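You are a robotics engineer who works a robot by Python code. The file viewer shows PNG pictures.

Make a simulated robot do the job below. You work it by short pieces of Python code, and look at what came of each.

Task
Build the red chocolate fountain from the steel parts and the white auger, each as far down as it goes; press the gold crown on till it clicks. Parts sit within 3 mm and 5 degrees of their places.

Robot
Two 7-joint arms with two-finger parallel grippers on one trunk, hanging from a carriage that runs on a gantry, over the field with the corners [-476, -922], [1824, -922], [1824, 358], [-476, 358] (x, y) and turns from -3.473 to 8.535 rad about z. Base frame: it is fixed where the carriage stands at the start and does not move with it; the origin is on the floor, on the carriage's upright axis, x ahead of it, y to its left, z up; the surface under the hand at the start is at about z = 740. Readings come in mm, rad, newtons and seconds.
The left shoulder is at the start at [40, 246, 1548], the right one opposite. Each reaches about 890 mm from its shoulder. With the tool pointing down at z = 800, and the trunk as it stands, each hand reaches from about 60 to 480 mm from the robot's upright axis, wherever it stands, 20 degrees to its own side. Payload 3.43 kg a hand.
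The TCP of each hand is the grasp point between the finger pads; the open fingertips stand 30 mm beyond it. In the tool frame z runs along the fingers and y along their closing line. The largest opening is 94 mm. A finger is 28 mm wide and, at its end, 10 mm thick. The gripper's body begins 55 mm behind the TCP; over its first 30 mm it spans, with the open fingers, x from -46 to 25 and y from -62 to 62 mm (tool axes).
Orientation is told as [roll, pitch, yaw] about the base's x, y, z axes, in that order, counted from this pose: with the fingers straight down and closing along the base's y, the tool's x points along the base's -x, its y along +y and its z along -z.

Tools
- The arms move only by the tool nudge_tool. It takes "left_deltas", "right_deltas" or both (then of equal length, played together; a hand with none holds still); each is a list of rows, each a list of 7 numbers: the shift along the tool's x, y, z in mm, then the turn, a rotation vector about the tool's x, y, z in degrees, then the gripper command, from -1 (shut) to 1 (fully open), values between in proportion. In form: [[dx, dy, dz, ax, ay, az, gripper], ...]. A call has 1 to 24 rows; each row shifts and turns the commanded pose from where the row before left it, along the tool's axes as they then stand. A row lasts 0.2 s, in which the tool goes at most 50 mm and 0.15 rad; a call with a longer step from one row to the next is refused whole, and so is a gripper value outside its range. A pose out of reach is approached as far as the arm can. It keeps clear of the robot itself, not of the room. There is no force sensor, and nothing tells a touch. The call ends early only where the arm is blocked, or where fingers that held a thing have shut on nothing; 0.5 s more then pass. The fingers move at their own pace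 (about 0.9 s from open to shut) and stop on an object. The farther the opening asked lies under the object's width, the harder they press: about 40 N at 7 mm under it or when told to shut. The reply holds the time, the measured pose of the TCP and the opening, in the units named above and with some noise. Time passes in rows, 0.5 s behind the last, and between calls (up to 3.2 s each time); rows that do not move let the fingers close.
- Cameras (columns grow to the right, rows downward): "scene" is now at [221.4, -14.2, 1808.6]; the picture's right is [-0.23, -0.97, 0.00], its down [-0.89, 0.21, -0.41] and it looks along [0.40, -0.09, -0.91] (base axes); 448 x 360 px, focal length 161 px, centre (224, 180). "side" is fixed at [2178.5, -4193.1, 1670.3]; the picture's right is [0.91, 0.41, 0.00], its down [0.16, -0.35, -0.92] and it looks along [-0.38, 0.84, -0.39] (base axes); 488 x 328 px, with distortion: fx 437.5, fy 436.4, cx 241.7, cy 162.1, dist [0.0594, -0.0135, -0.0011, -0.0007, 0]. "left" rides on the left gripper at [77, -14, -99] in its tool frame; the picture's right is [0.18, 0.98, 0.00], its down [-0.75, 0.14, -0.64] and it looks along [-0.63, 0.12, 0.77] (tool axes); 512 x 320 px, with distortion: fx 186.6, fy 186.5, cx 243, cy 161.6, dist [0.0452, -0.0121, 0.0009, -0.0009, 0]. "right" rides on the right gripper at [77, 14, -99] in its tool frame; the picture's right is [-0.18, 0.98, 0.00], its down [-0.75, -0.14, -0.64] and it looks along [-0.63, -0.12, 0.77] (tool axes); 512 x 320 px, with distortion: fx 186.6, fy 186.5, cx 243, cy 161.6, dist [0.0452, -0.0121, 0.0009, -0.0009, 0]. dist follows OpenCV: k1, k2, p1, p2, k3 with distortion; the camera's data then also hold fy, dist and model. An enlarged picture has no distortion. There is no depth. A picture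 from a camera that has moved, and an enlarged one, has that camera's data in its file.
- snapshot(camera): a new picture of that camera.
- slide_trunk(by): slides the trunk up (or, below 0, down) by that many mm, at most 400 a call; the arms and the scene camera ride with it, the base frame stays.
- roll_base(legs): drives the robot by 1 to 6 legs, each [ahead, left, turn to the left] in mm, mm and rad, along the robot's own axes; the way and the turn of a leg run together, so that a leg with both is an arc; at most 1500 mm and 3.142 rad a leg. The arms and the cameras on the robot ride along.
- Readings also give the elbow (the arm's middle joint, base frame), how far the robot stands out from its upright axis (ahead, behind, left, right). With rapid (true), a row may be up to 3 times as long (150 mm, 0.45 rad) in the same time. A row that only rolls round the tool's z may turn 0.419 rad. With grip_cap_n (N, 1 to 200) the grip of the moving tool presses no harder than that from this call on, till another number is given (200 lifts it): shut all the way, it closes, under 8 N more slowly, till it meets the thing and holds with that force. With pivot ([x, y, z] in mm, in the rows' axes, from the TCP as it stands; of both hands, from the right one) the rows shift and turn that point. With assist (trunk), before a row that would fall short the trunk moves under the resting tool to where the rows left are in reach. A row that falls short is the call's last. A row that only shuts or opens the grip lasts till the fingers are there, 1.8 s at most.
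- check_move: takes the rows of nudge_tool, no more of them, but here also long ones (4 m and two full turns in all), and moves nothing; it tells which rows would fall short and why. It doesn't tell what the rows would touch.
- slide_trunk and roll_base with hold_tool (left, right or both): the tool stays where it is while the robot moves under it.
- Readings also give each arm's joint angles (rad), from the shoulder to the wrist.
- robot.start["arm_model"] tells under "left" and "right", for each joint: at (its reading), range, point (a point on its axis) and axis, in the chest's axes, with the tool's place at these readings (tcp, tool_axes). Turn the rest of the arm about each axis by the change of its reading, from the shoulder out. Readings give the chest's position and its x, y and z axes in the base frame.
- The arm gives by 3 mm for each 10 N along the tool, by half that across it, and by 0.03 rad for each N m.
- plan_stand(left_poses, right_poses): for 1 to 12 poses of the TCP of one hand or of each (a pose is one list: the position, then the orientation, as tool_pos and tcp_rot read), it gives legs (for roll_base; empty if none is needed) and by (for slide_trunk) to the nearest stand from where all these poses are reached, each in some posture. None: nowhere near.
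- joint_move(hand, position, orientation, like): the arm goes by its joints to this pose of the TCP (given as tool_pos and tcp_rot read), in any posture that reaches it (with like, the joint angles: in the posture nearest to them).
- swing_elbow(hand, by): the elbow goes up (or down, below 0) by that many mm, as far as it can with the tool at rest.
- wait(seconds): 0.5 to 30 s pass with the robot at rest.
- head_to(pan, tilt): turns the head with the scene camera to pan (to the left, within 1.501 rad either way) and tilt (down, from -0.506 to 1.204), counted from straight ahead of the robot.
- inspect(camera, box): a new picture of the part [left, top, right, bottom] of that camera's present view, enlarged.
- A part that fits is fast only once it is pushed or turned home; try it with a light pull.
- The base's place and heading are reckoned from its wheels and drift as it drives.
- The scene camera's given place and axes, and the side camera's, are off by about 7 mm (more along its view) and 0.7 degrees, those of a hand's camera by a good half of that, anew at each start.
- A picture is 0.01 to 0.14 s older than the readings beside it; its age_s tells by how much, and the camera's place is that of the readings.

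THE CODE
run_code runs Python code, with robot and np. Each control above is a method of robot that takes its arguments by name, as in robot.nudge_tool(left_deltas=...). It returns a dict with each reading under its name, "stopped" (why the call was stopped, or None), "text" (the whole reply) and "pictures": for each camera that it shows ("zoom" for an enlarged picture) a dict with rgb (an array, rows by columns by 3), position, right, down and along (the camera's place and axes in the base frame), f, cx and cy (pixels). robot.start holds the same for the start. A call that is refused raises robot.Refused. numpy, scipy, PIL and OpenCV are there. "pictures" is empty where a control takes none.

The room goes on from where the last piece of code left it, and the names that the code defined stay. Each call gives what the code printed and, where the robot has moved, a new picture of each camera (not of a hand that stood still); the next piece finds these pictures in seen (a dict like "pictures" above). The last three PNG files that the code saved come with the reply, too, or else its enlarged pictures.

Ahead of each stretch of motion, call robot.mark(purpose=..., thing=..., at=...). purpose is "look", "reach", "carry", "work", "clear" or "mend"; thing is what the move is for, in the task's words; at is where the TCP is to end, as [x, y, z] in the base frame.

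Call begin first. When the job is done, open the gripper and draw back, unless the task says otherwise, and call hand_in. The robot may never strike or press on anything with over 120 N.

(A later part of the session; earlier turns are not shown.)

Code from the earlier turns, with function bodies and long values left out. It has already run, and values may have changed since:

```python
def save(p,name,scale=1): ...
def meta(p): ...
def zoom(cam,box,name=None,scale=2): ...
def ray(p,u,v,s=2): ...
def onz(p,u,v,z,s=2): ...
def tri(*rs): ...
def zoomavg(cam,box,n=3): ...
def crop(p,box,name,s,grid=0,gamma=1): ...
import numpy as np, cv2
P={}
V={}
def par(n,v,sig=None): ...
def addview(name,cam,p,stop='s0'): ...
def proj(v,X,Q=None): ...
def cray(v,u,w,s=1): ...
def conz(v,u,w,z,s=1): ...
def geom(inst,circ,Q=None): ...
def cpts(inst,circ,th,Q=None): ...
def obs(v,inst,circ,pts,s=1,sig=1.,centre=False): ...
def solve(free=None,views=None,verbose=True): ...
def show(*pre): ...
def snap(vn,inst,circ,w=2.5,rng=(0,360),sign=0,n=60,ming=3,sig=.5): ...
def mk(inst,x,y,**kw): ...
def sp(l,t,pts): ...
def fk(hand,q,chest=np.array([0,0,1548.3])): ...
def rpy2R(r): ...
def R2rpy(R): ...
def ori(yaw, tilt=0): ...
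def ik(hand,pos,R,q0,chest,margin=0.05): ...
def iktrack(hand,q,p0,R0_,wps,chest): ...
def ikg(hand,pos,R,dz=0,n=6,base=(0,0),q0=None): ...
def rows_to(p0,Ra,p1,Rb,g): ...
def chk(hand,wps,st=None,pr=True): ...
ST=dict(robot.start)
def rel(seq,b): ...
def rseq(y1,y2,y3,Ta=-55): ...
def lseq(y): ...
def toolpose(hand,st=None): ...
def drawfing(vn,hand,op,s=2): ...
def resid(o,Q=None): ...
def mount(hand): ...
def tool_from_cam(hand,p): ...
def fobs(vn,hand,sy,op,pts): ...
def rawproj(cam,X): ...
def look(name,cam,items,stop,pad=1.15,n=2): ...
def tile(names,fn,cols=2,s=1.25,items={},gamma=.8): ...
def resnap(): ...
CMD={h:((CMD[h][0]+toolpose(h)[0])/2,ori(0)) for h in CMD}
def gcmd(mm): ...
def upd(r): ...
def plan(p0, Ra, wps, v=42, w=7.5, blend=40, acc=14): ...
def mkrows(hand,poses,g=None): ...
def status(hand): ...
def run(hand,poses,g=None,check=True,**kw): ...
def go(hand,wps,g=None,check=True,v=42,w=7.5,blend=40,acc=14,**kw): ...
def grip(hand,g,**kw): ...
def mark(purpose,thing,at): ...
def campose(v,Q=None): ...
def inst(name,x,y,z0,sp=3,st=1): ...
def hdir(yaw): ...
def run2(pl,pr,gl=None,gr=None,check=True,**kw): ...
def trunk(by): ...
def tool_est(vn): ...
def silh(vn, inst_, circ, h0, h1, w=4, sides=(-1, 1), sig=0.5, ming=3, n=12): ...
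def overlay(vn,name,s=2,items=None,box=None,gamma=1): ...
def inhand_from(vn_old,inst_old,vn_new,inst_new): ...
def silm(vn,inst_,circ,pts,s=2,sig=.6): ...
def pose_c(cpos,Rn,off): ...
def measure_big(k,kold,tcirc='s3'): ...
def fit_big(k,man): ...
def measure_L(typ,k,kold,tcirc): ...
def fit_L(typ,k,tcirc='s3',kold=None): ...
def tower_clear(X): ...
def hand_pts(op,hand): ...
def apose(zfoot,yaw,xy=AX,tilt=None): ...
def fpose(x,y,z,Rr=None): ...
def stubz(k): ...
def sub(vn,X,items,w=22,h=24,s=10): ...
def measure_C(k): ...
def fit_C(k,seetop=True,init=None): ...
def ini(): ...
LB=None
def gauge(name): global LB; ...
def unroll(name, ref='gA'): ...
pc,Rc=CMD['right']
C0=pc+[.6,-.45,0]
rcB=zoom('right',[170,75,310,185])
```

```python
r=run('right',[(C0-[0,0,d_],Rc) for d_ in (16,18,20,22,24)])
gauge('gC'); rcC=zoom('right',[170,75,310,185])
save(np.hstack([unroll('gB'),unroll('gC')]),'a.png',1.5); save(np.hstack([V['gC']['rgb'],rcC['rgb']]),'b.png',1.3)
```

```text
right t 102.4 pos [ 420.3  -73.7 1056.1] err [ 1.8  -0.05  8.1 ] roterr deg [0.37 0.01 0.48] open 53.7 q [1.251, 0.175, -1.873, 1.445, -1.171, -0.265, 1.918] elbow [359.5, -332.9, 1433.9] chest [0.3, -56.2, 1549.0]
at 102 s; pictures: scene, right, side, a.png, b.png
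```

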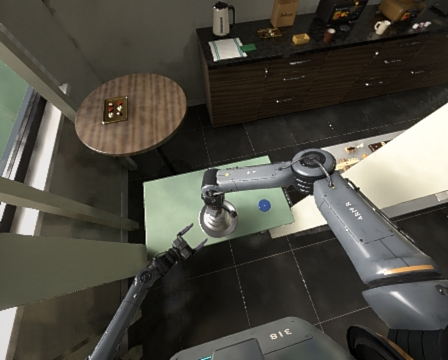

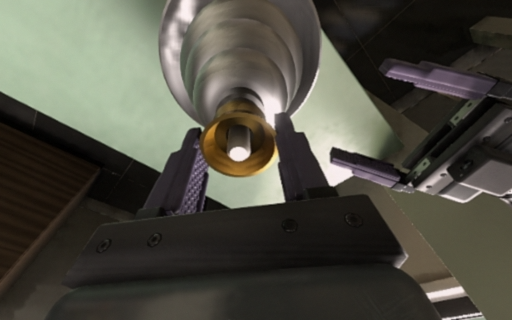

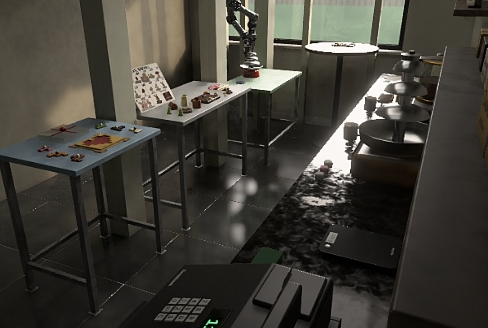

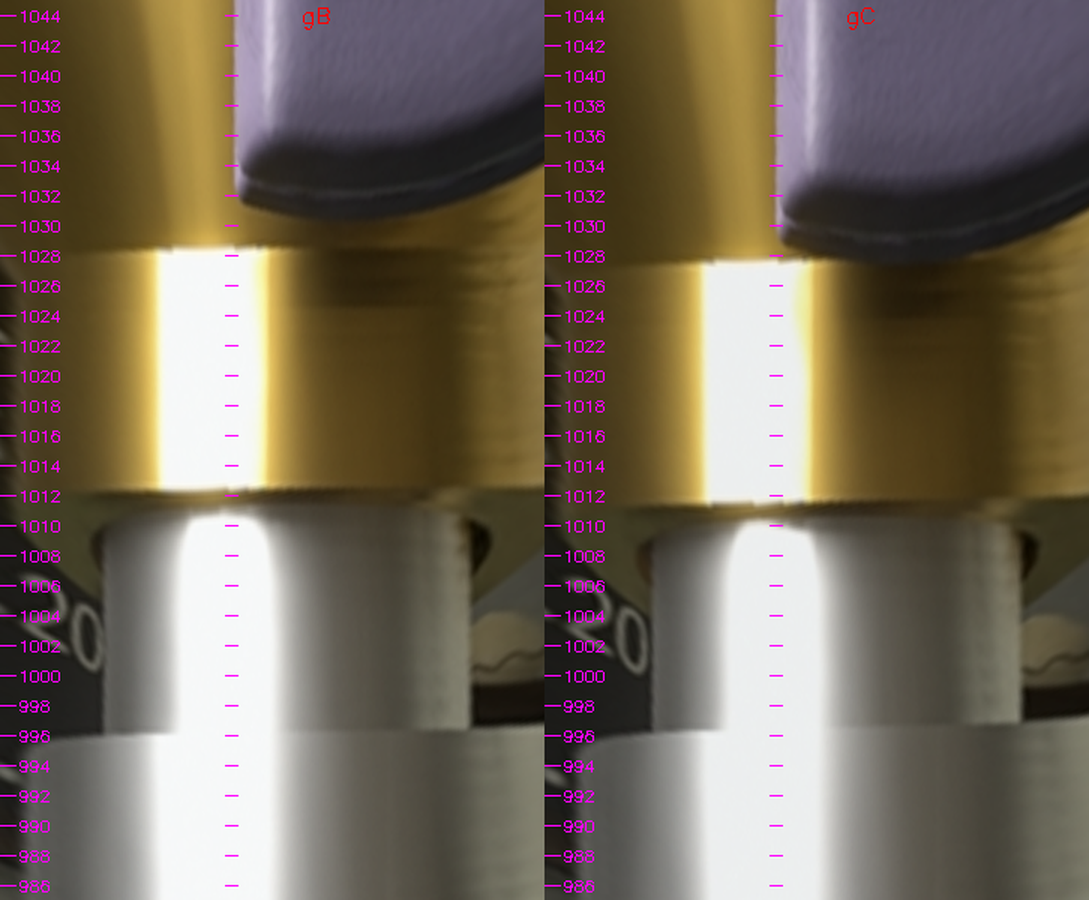

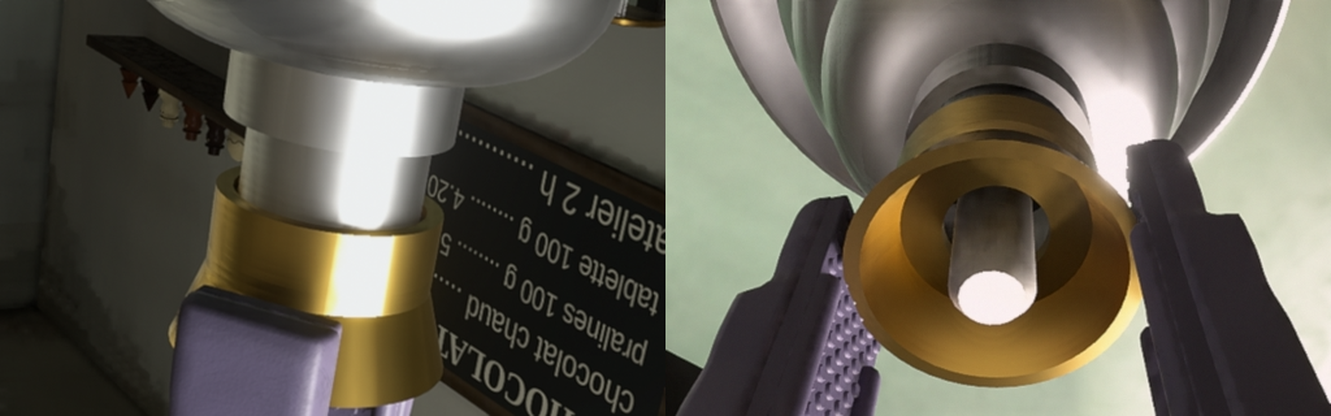

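```python
r=run('right',[(C0+[.3,0,-d_],Rc) for d_ in (20,16.5,14,12.5,11.5)])
gauge('gD'); rcD=zoom('right',[170,75,310,185])
save(np.hstack([unroll('gC'),unroll('gD')]),'a.png',1.5); save(np.hstack([V['gD']['rgb'],rcD['rgb']]),'b.png',1.3)
```

```text
right t 103.9 pos [ 418.6  -75.3 1060.6] err [-0.2  -1.65  0.1 ] roterr deg [ 0.13 -0.03  0.2 ] open 53.7 q [1.258, 0.18, -1.864, 1.459, -1.187, -0.267, 1.932] elbow [361.5, -331.3, 1436.5] chest [-0.2, -56.1, 1549.0]
at 104 s; pictures: scene, right, side, a.png, b.png
```

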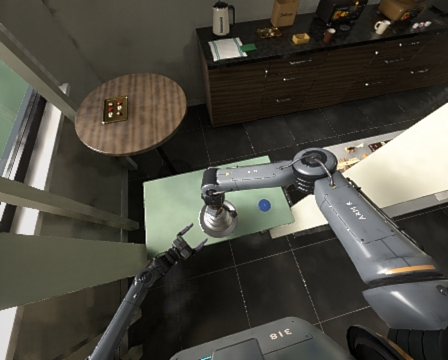

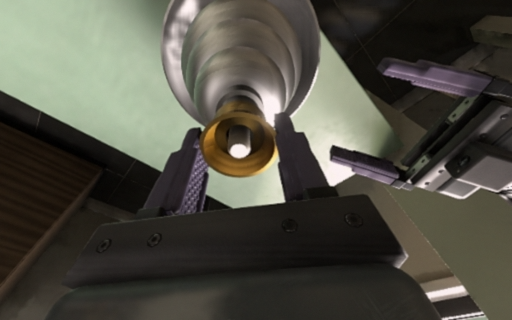

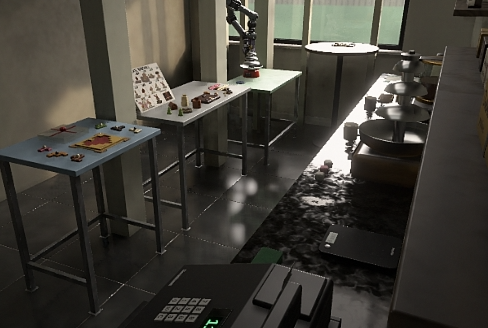

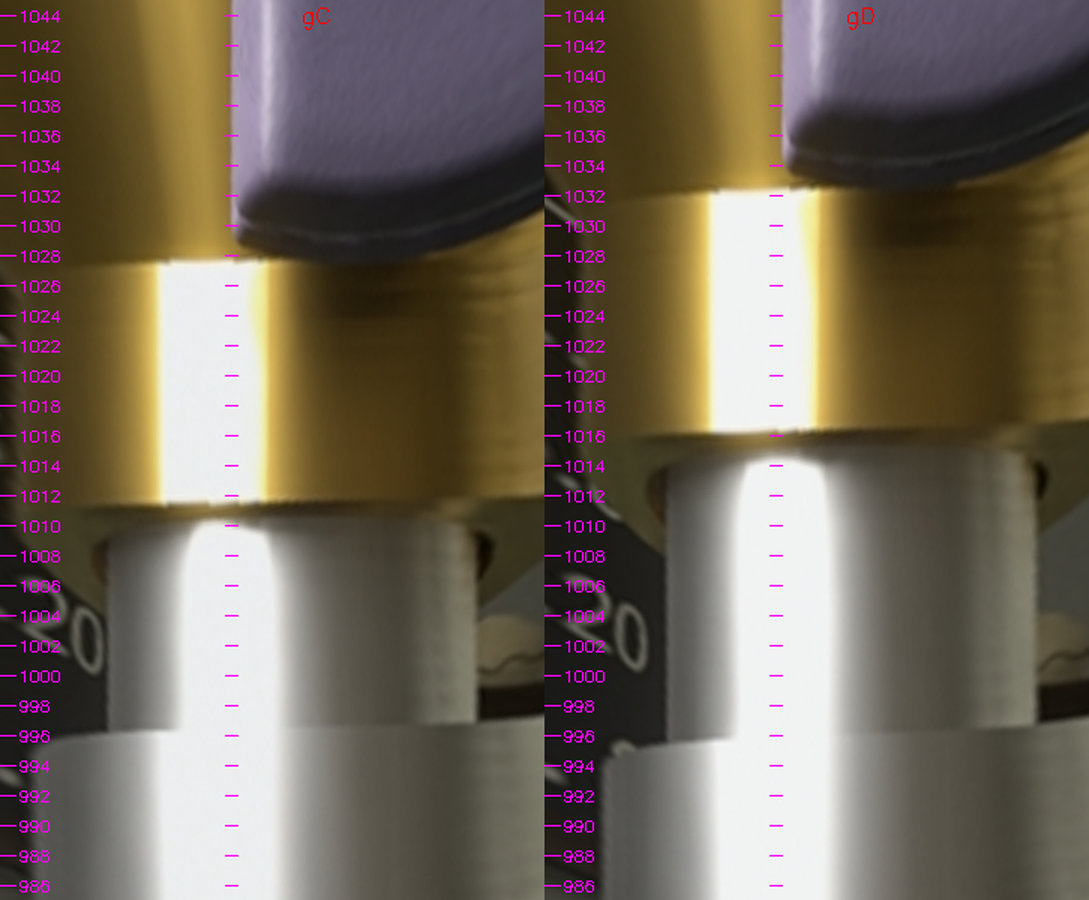

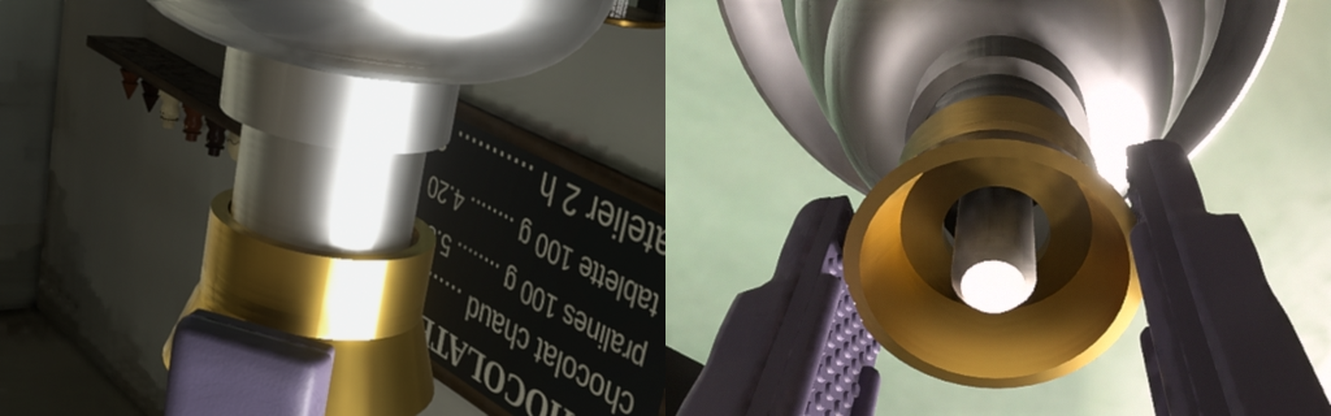

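```python
pc,Rc=CMD['right']
mark('work','gold crown',pc+[0,0,11])
r=run('right',[(pc+[-.3,-.3,d_],Rc) for d_ in (3,8,11)])
measure_C(38); inhand_from('r37','crown#37','r38','crown#38'); P['crown#38.z0']+=2
gauge('gE'); save(np.hstack([unroll('gA'),unroll('gE')]),'c.png',1.5)
```

```text
right t 104.9 pos [ 420.5  -76.2 1070.6] err [ 2.   -2.25 -0.9 ] roterr deg [ 0.25 -0.05  0.08] open 53.7 q [1.272, 0.19, -1.85, 1.487, -1.206, -0.264, 1.95] elbow [361.6, -336.6, 1441.3] chest [-0.1, -56.1, 1548.9]
at 105 s; pictures: scene, right, side, a.png, b.png, c.png
```

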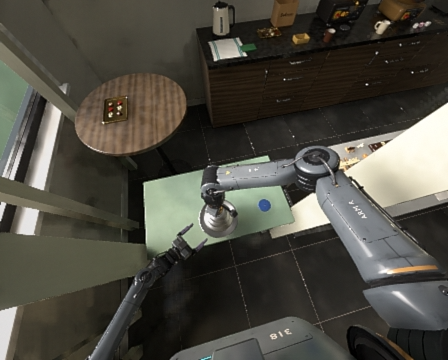

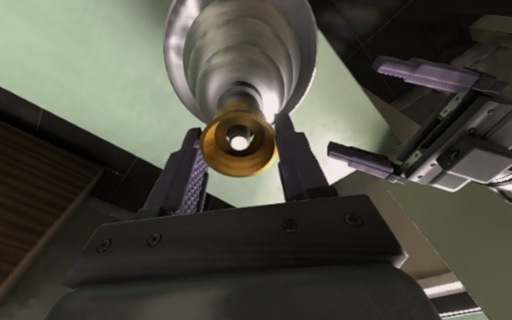

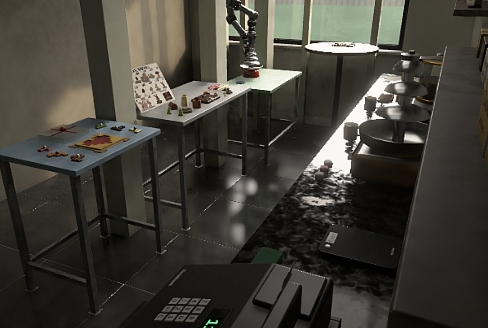

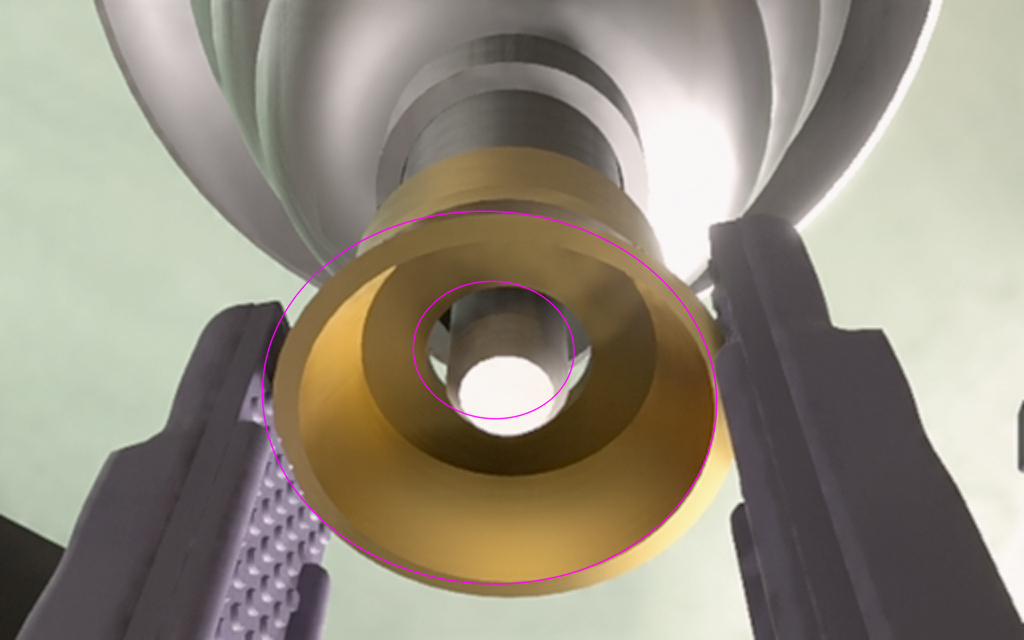

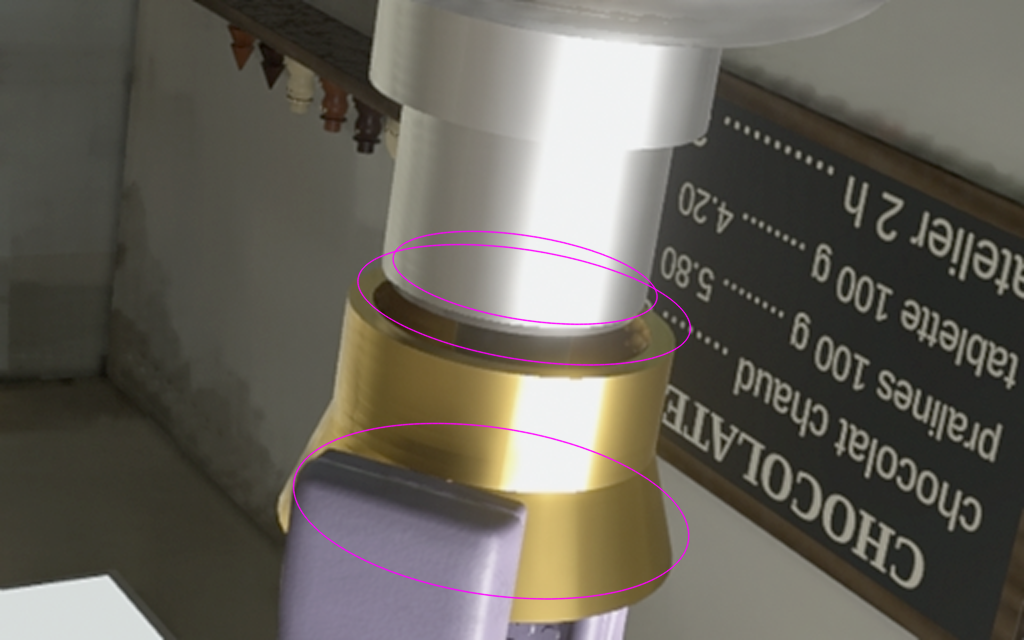

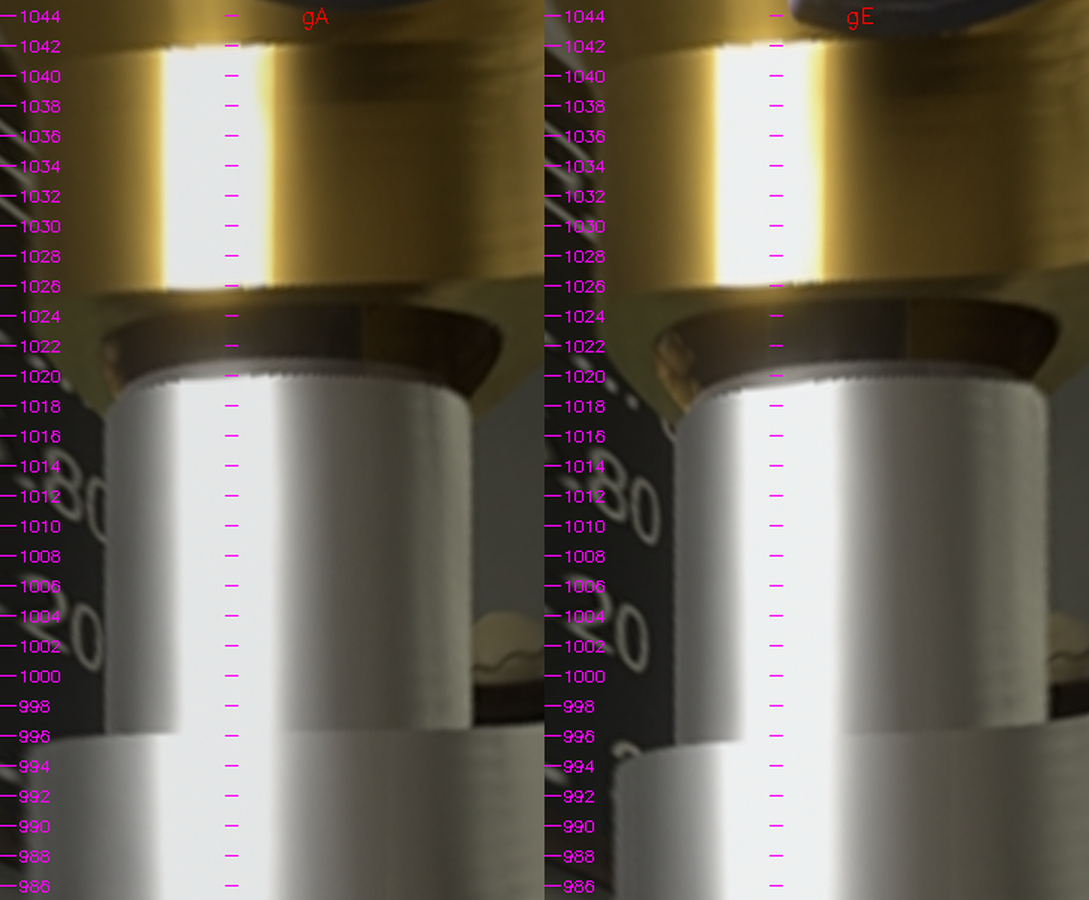

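```python
pc,Rc=CMD['right']; C1=pc+[-.3,0,0]
mark('work','gold crown',[419,-75,1055])
r=run('right',[(np.array([C1[0],C1[1],z]),Rc) for z in (1069.5,1066,1061,1057,1053.5,1050,1046.5,1043,1039.5)])
gauge('gF'); rcF=zoom('right',[170,75,310,185])
save(np.hstack([unroll('gC'),unroll('gF')]),'a.png',1.5); save(np.hstack([V['gF']['rgb'],rcF['rgb']]),'b.png',1.3)
```

```text
right t 106.9 pos [ 420.8  -73.7 1049.2] err [2.6  0.25 9.7 ] roterr deg [ 0.39 -0.16  0.37] open 53.2 q [1.248, 0.166, -1.887, 1.428, -1.152, -0.262, 1.913] elbow [358.1, -327.1, 1434.5] chest [0.3, -56.2, 1548.9]
at 107 s; pictures: scene, right, side, a.png, b.png
```

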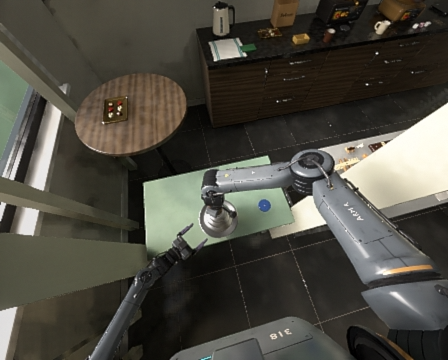

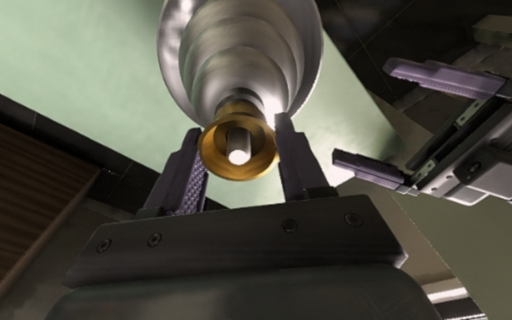

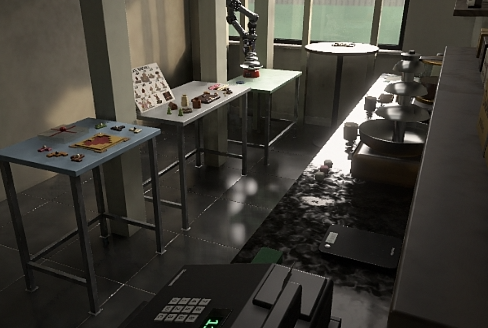

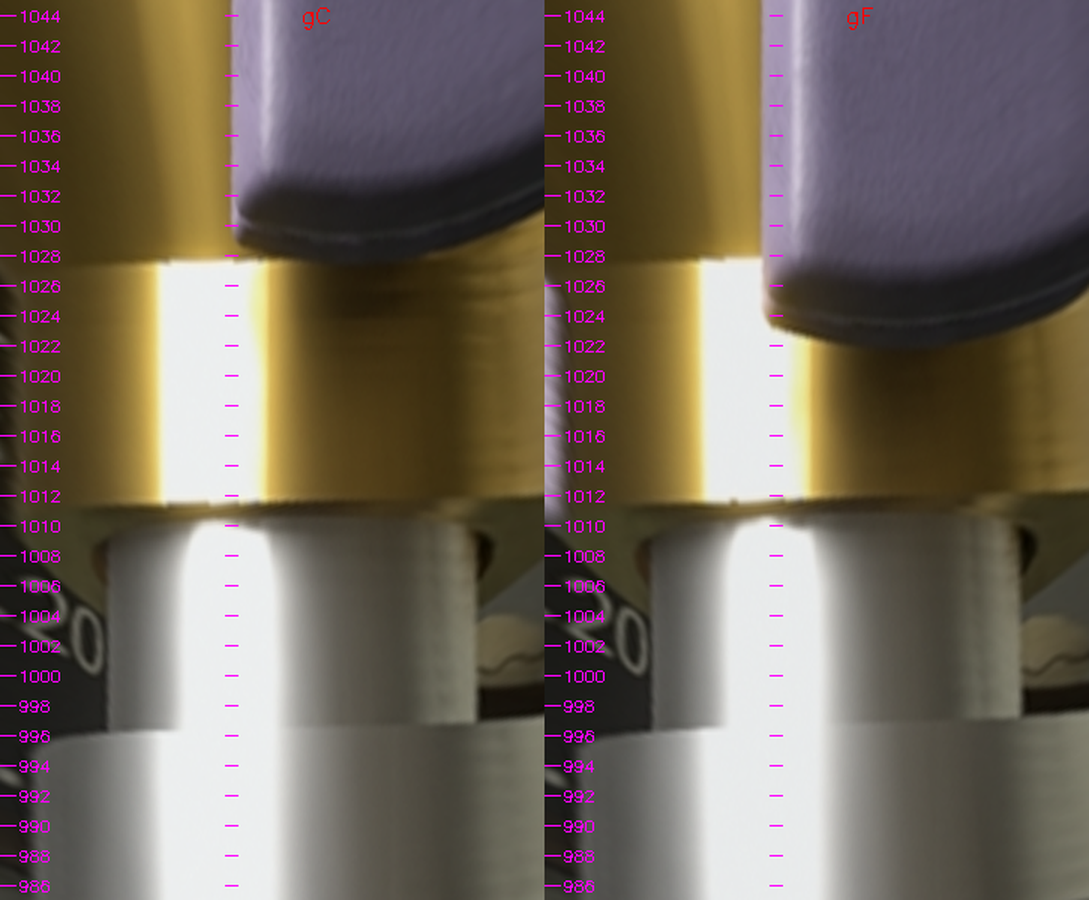

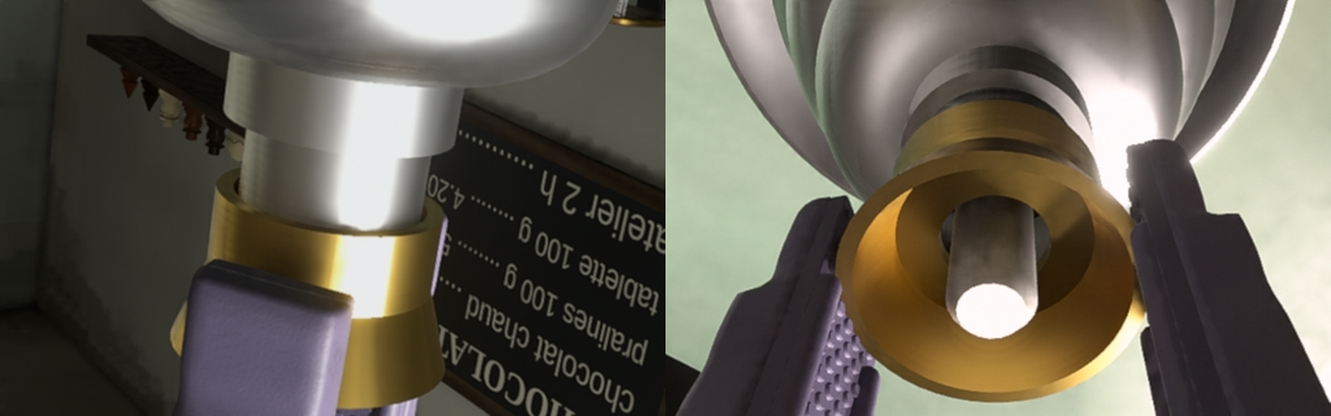

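```python
def cz(z,dx=0): return (np.array([C1[0]+dx,C1[1],z]),Rc)
r=run('right',[cz(1043),cz(1046),cz(1048,.3)])
gauge('gG'); rcG=zoom('right',[170,75,310,185])
r=run('right',[cz(1048,.3)]*2+[cz(1049,.3),cz(1050.5,.3),cz(1052,.3),cz(1053.5,.3),cz(1054.5,.3)],grip_cap_n=6)
gauge('gH'); rcH=zoom('right',[170,75,310,185])
save(np.hstack([unroll('gF'),unroll('gG'),unroll('gH')]),'a.png',1.3); save(np.hstack([rcG['rgb'],rcH['rgb']]),'b.png',1.3)
```

```text
right t 107.7 pos [ 420.2  -75.1 1050.6] err [ 1.7  -1.15  2.6 ] roterr deg [ 0.38 -0.07  0.43] open 53.1 q [1.248, 0.171, -1.887, 1.435, -1.154, -0.265, 1.916] elbow [360.5, -333.2, 1431.1] chest [-0.1, -55.9, 1548.5]
right t 109.6 pos [ 419.9  -75.3 1054.2] err [ 1.4  -1.35 -0.3 ] roterr deg [0.08 0.01 0.25] open 53.3 q [1.255, 0.173, -1.88, 1.442, -1.169, -0.26, 1.923] elbow [356.4, -329.1, 1435.3] chest [-0.1, -56.0, 1548.9]
at 110 s; pictures: scene, right, side, a.png, b.png
```

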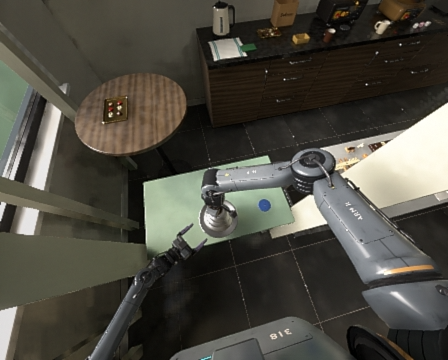

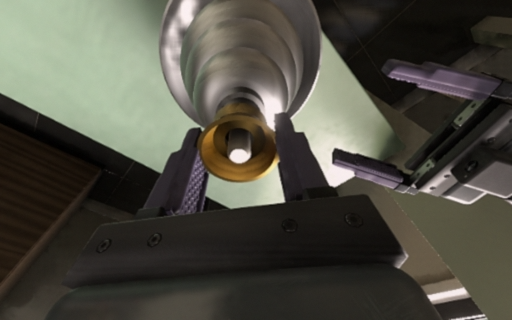

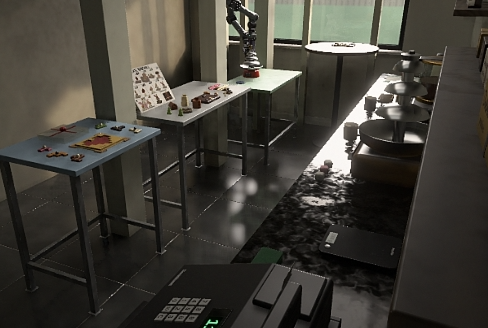

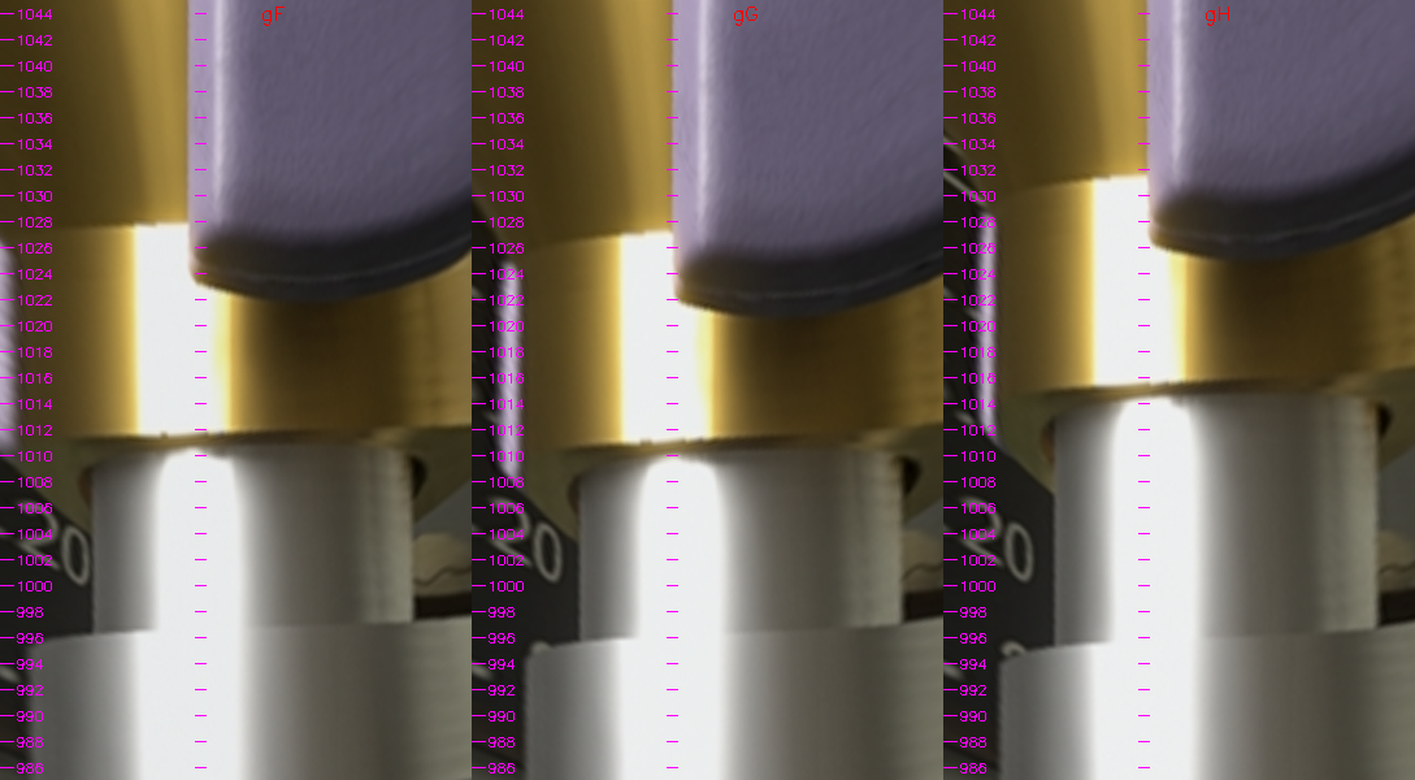

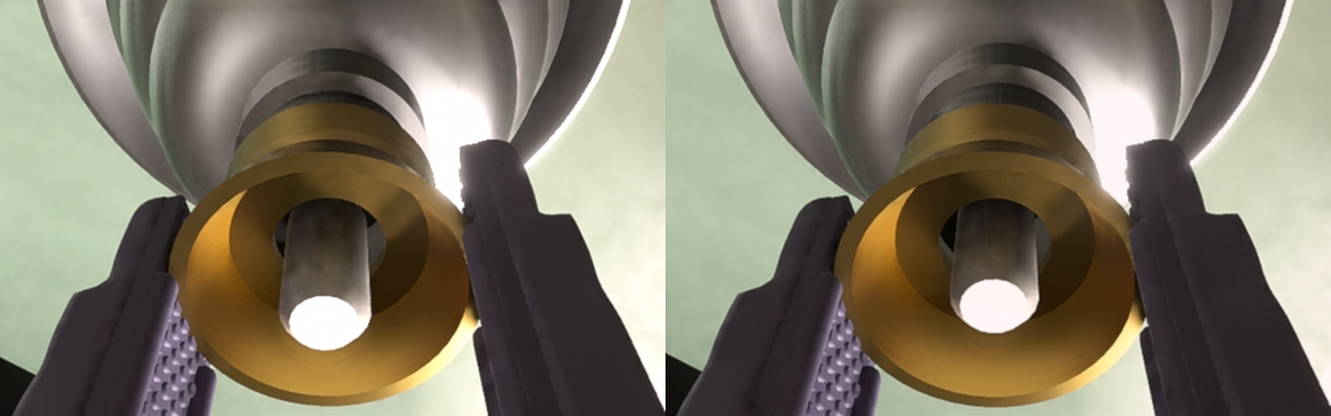

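```python
mark('work','gold crown',[419,-75,1049])
r=run('right',[cz(1059,.2),cz(1064,.1),cz(1067),cz(1067),cz(1064.5),cz(1061),cz(1056),cz(1051.5),cz(1049)],grip_cap_n=200)
gauge('gI')
save(np.hstack([unroll('gG'),unroll('gI')]),'a.png',1.3)
if ST['right_tool_pos'][2]<1052:
    mark('work','gold crown',[419,-75,1078])
    r=run('right',[cz(1049),cz(1057),cz(1070),cz(1079),cz(1079)],g=[gcmd(64)]*4+[gcmd(42)])
    gauge('gJ'); rcJ=zoom('right',[170,75,310,185]); look('d40','side',[('base','rim'),('tube#6','ch')],'s40',n=4)
    save(np.hstack([unroll('gG'),unroll('gI'),unroll('gJ')]),'a.png',1.3); save(np.hstack([V['gJ']['rgb'],rcJ['rgb']]),'b.png',1.3); overlay('d40','c.png',6,None,box=(190,50,300,160))
```

```text
right t 111.6 pos [ 418.2  -75.4 1049.7] err [-0.   -1.45  0.7 ] roterr deg [0.08 0.01 0.25] open 52.9 q [1.243, 0.171, -1.878, 1.433, -1.166, -0.269, 1.915] elbow [355.1, -329.4, 1433.1] chest [0.0, -56.1, 1548.9]
right t 113.7 pos [ 417.4  -74.5 1077.9] err [-0.8  -0.55 -1.1 ] roterr deg [0.08 0.01 0.25] open 41.9 q [1.299, 0.19, -1.861, 1.511, -1.211, -0.246, 1.974] elbow [364.5, -335.9, 1447.6] chest [-0.9, -56.4, 1548.4]
at 114 s; pictures: scene, right, side, a.png, b.png, c.png
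```

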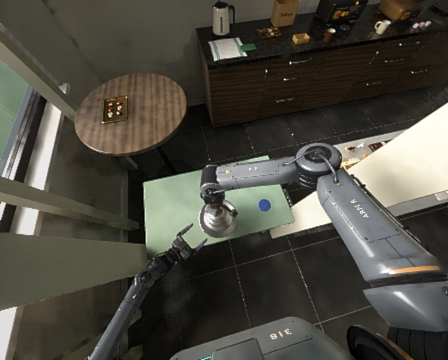

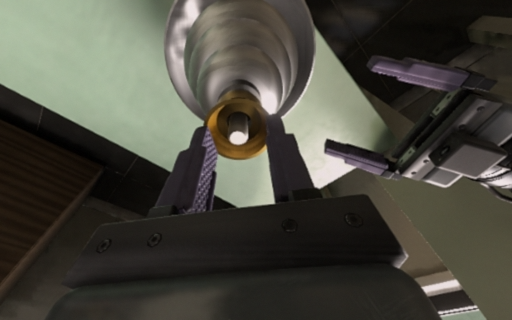

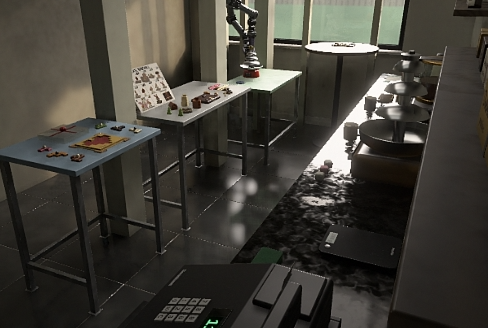

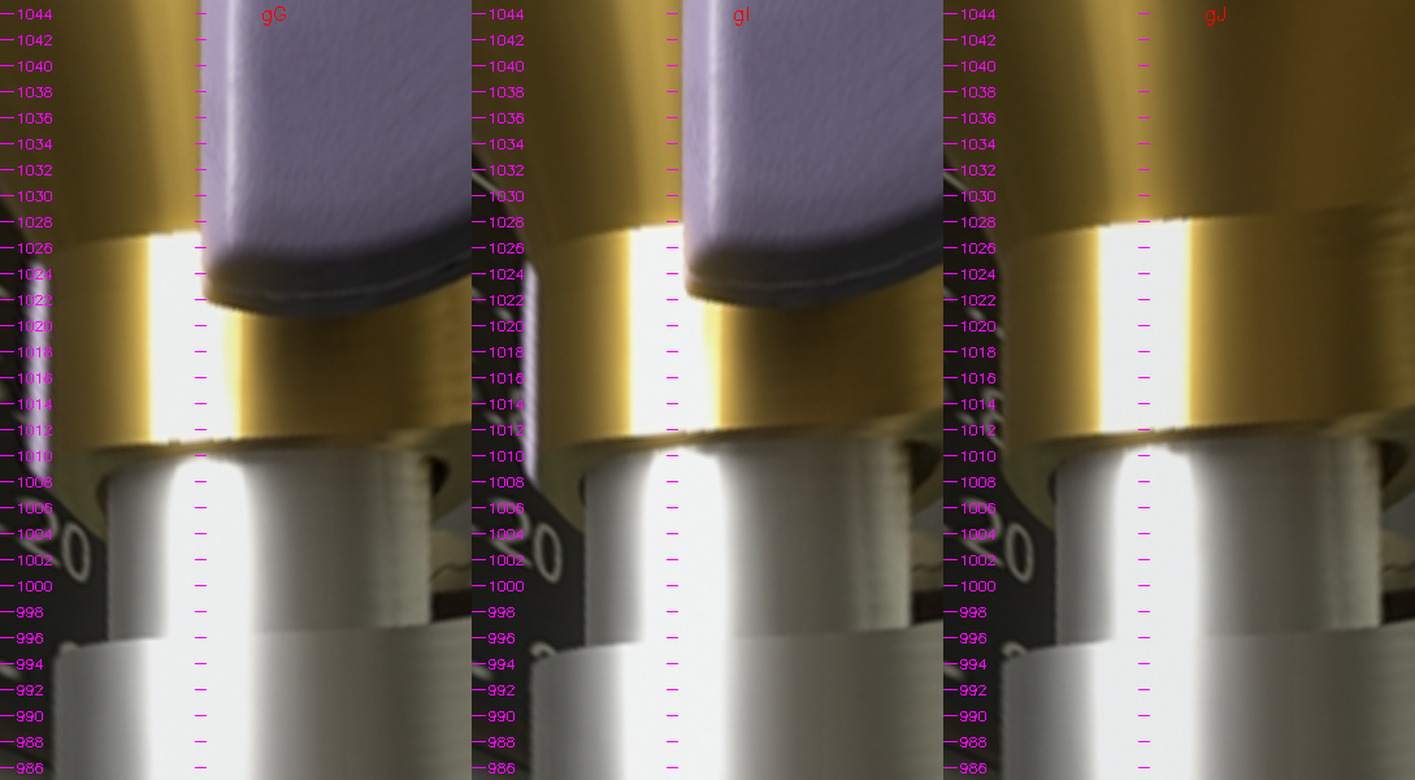

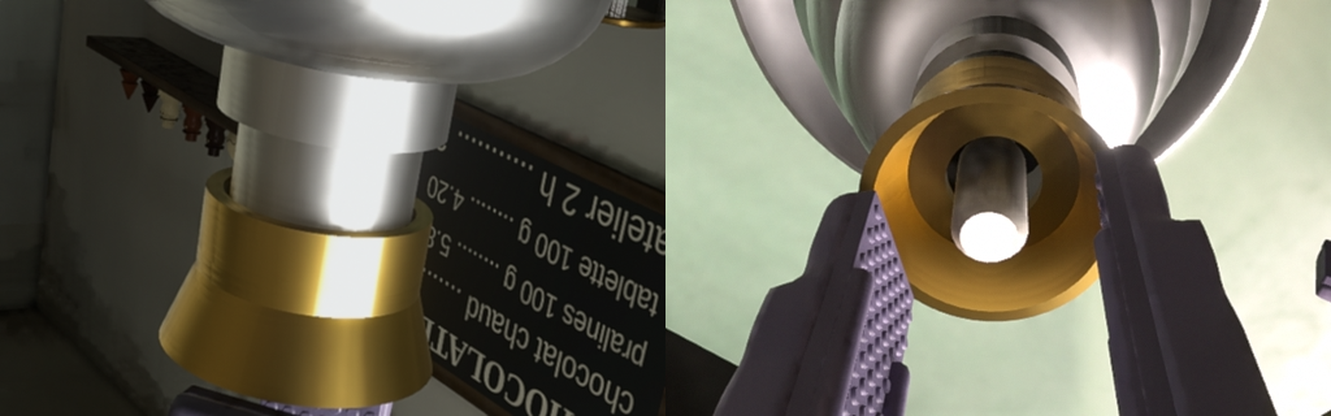

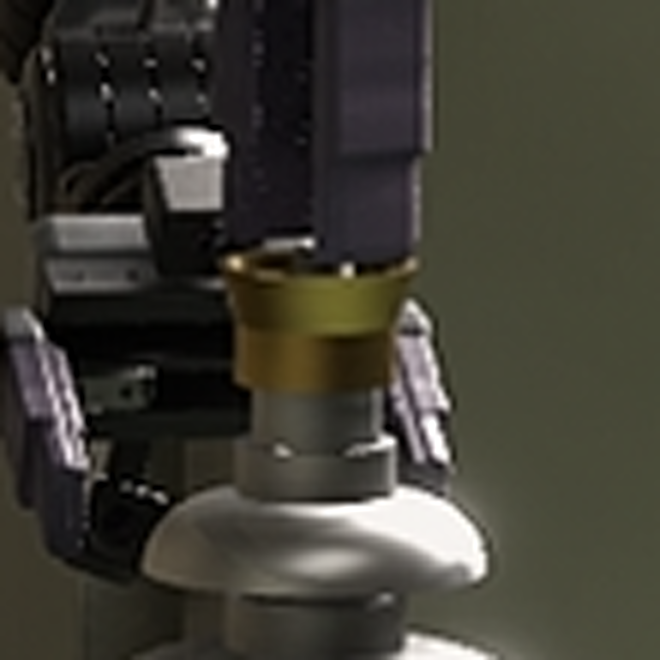

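```python
mark('work','gold crown',[419,-75,1072])
r=run('right',[cz(z,.3) for z in (1075.5,1072,1068.5,1065,1061.5,1058)])
gauge('gK'); rcK=zoom('right',[170,75,310,185])
r=run('right',[cz(z,.3) for z in (1063,1069,1073,1076)])
gauge('gL')
save(np.hstack([unroll('gJ'),unroll('gK'),unroll('gL')]),'a.png',1.3); save(np.hstack([V['gK']['rgb'],rcK['rgb']]),'b.png',1.3)
```

```text
right t 115.1 pos [ 420.8  -72.7 1074.9] err [ 2.3   1.25 16.9 ] roterr deg [-0.05  0.4   0.31] open 41.9 q [1.288, 0.176, -1.861, 1.477, -1.208, -0.237, 1.955] elbow [362.3, -329.2, 1444.7] chest [0.7, -57.0, 1548.0]
right t 116.4 pos [ 418.7  -74.3 1076.3] err [ 0.2  -0.35  0.3 ] roterr deg [0.2  0.07 0.31] open 41.9 q [1.29, 0.188, -1.855, 1.503, -1.213, -0.251, 1.965] elbow [363.2, -334.6, 1444.2] chest [0.4, -53.8, 1547.6]
at 116 s; pictures: scene, side, a.png, b.png
```

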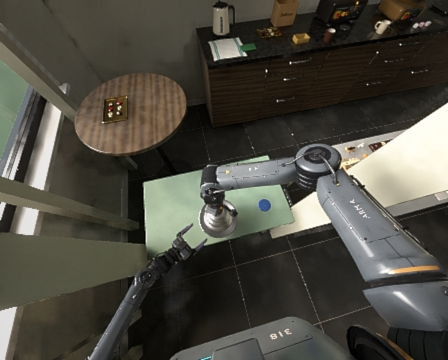

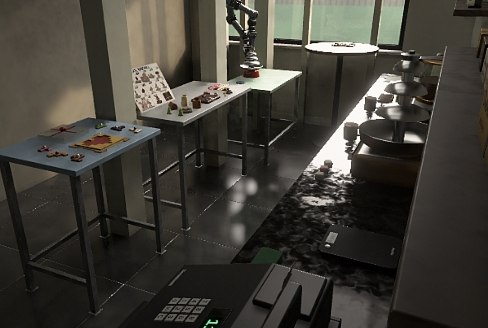

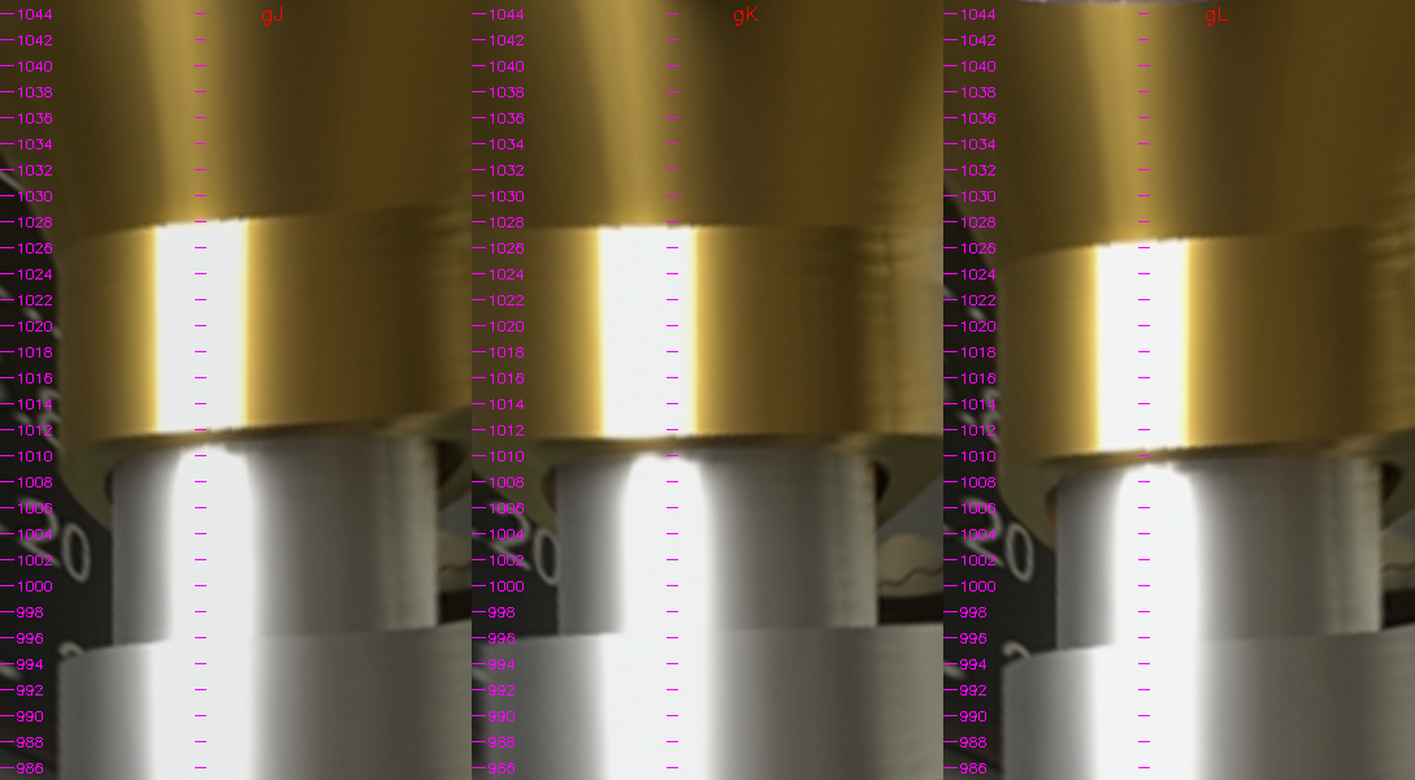

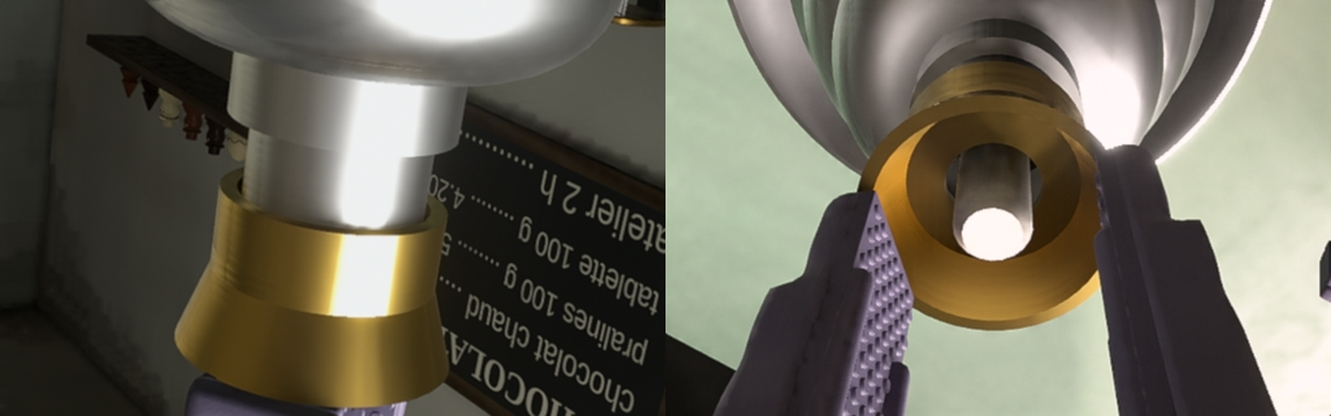

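```python
inst('crown#41',418.3,-75.8,1011,3,1)
addview('r41','right',zoomavg('right',[170,75,310,185],2),'s41')
for w in(8,4,2):
    snap('r41','crown#41','top_o',w,(10,100),1); snap('r41','crown#41','top_i',min(w,4),(10,100),0); snap('r41','crown#41','bot',w,(190,275))
    solve(free=['crown#41'],verbose=False)
p_,R_=tool_est('r41'); dT=R_.T@(geom('crown#41','top_o')[0]-p_); dW=geom('crown#41','top_o')[0]-p_; print(dT,dW)
overlay('r41','a.png',1.5)
look('d41','side',[('base','rim'),('tube#6','ch')],'s41',n=6)
it=[('base','rim'),('base','sock_o'),('big#18','bot'),('mid#22','bot'),('small#26','bot'),('small#26','top_o')]
save(np.hstack([overlay('d34',None,4.5,it,box=(160,70,330,250)),overlay('d41',None,4.5,it,box=(160,70,330,250))]),'b.png')
```

```text
[ 2.45 -0.51 31.97] [ -1.17  -2.21 -31.97]
at 116 s; pictures: a.png, b.png
```

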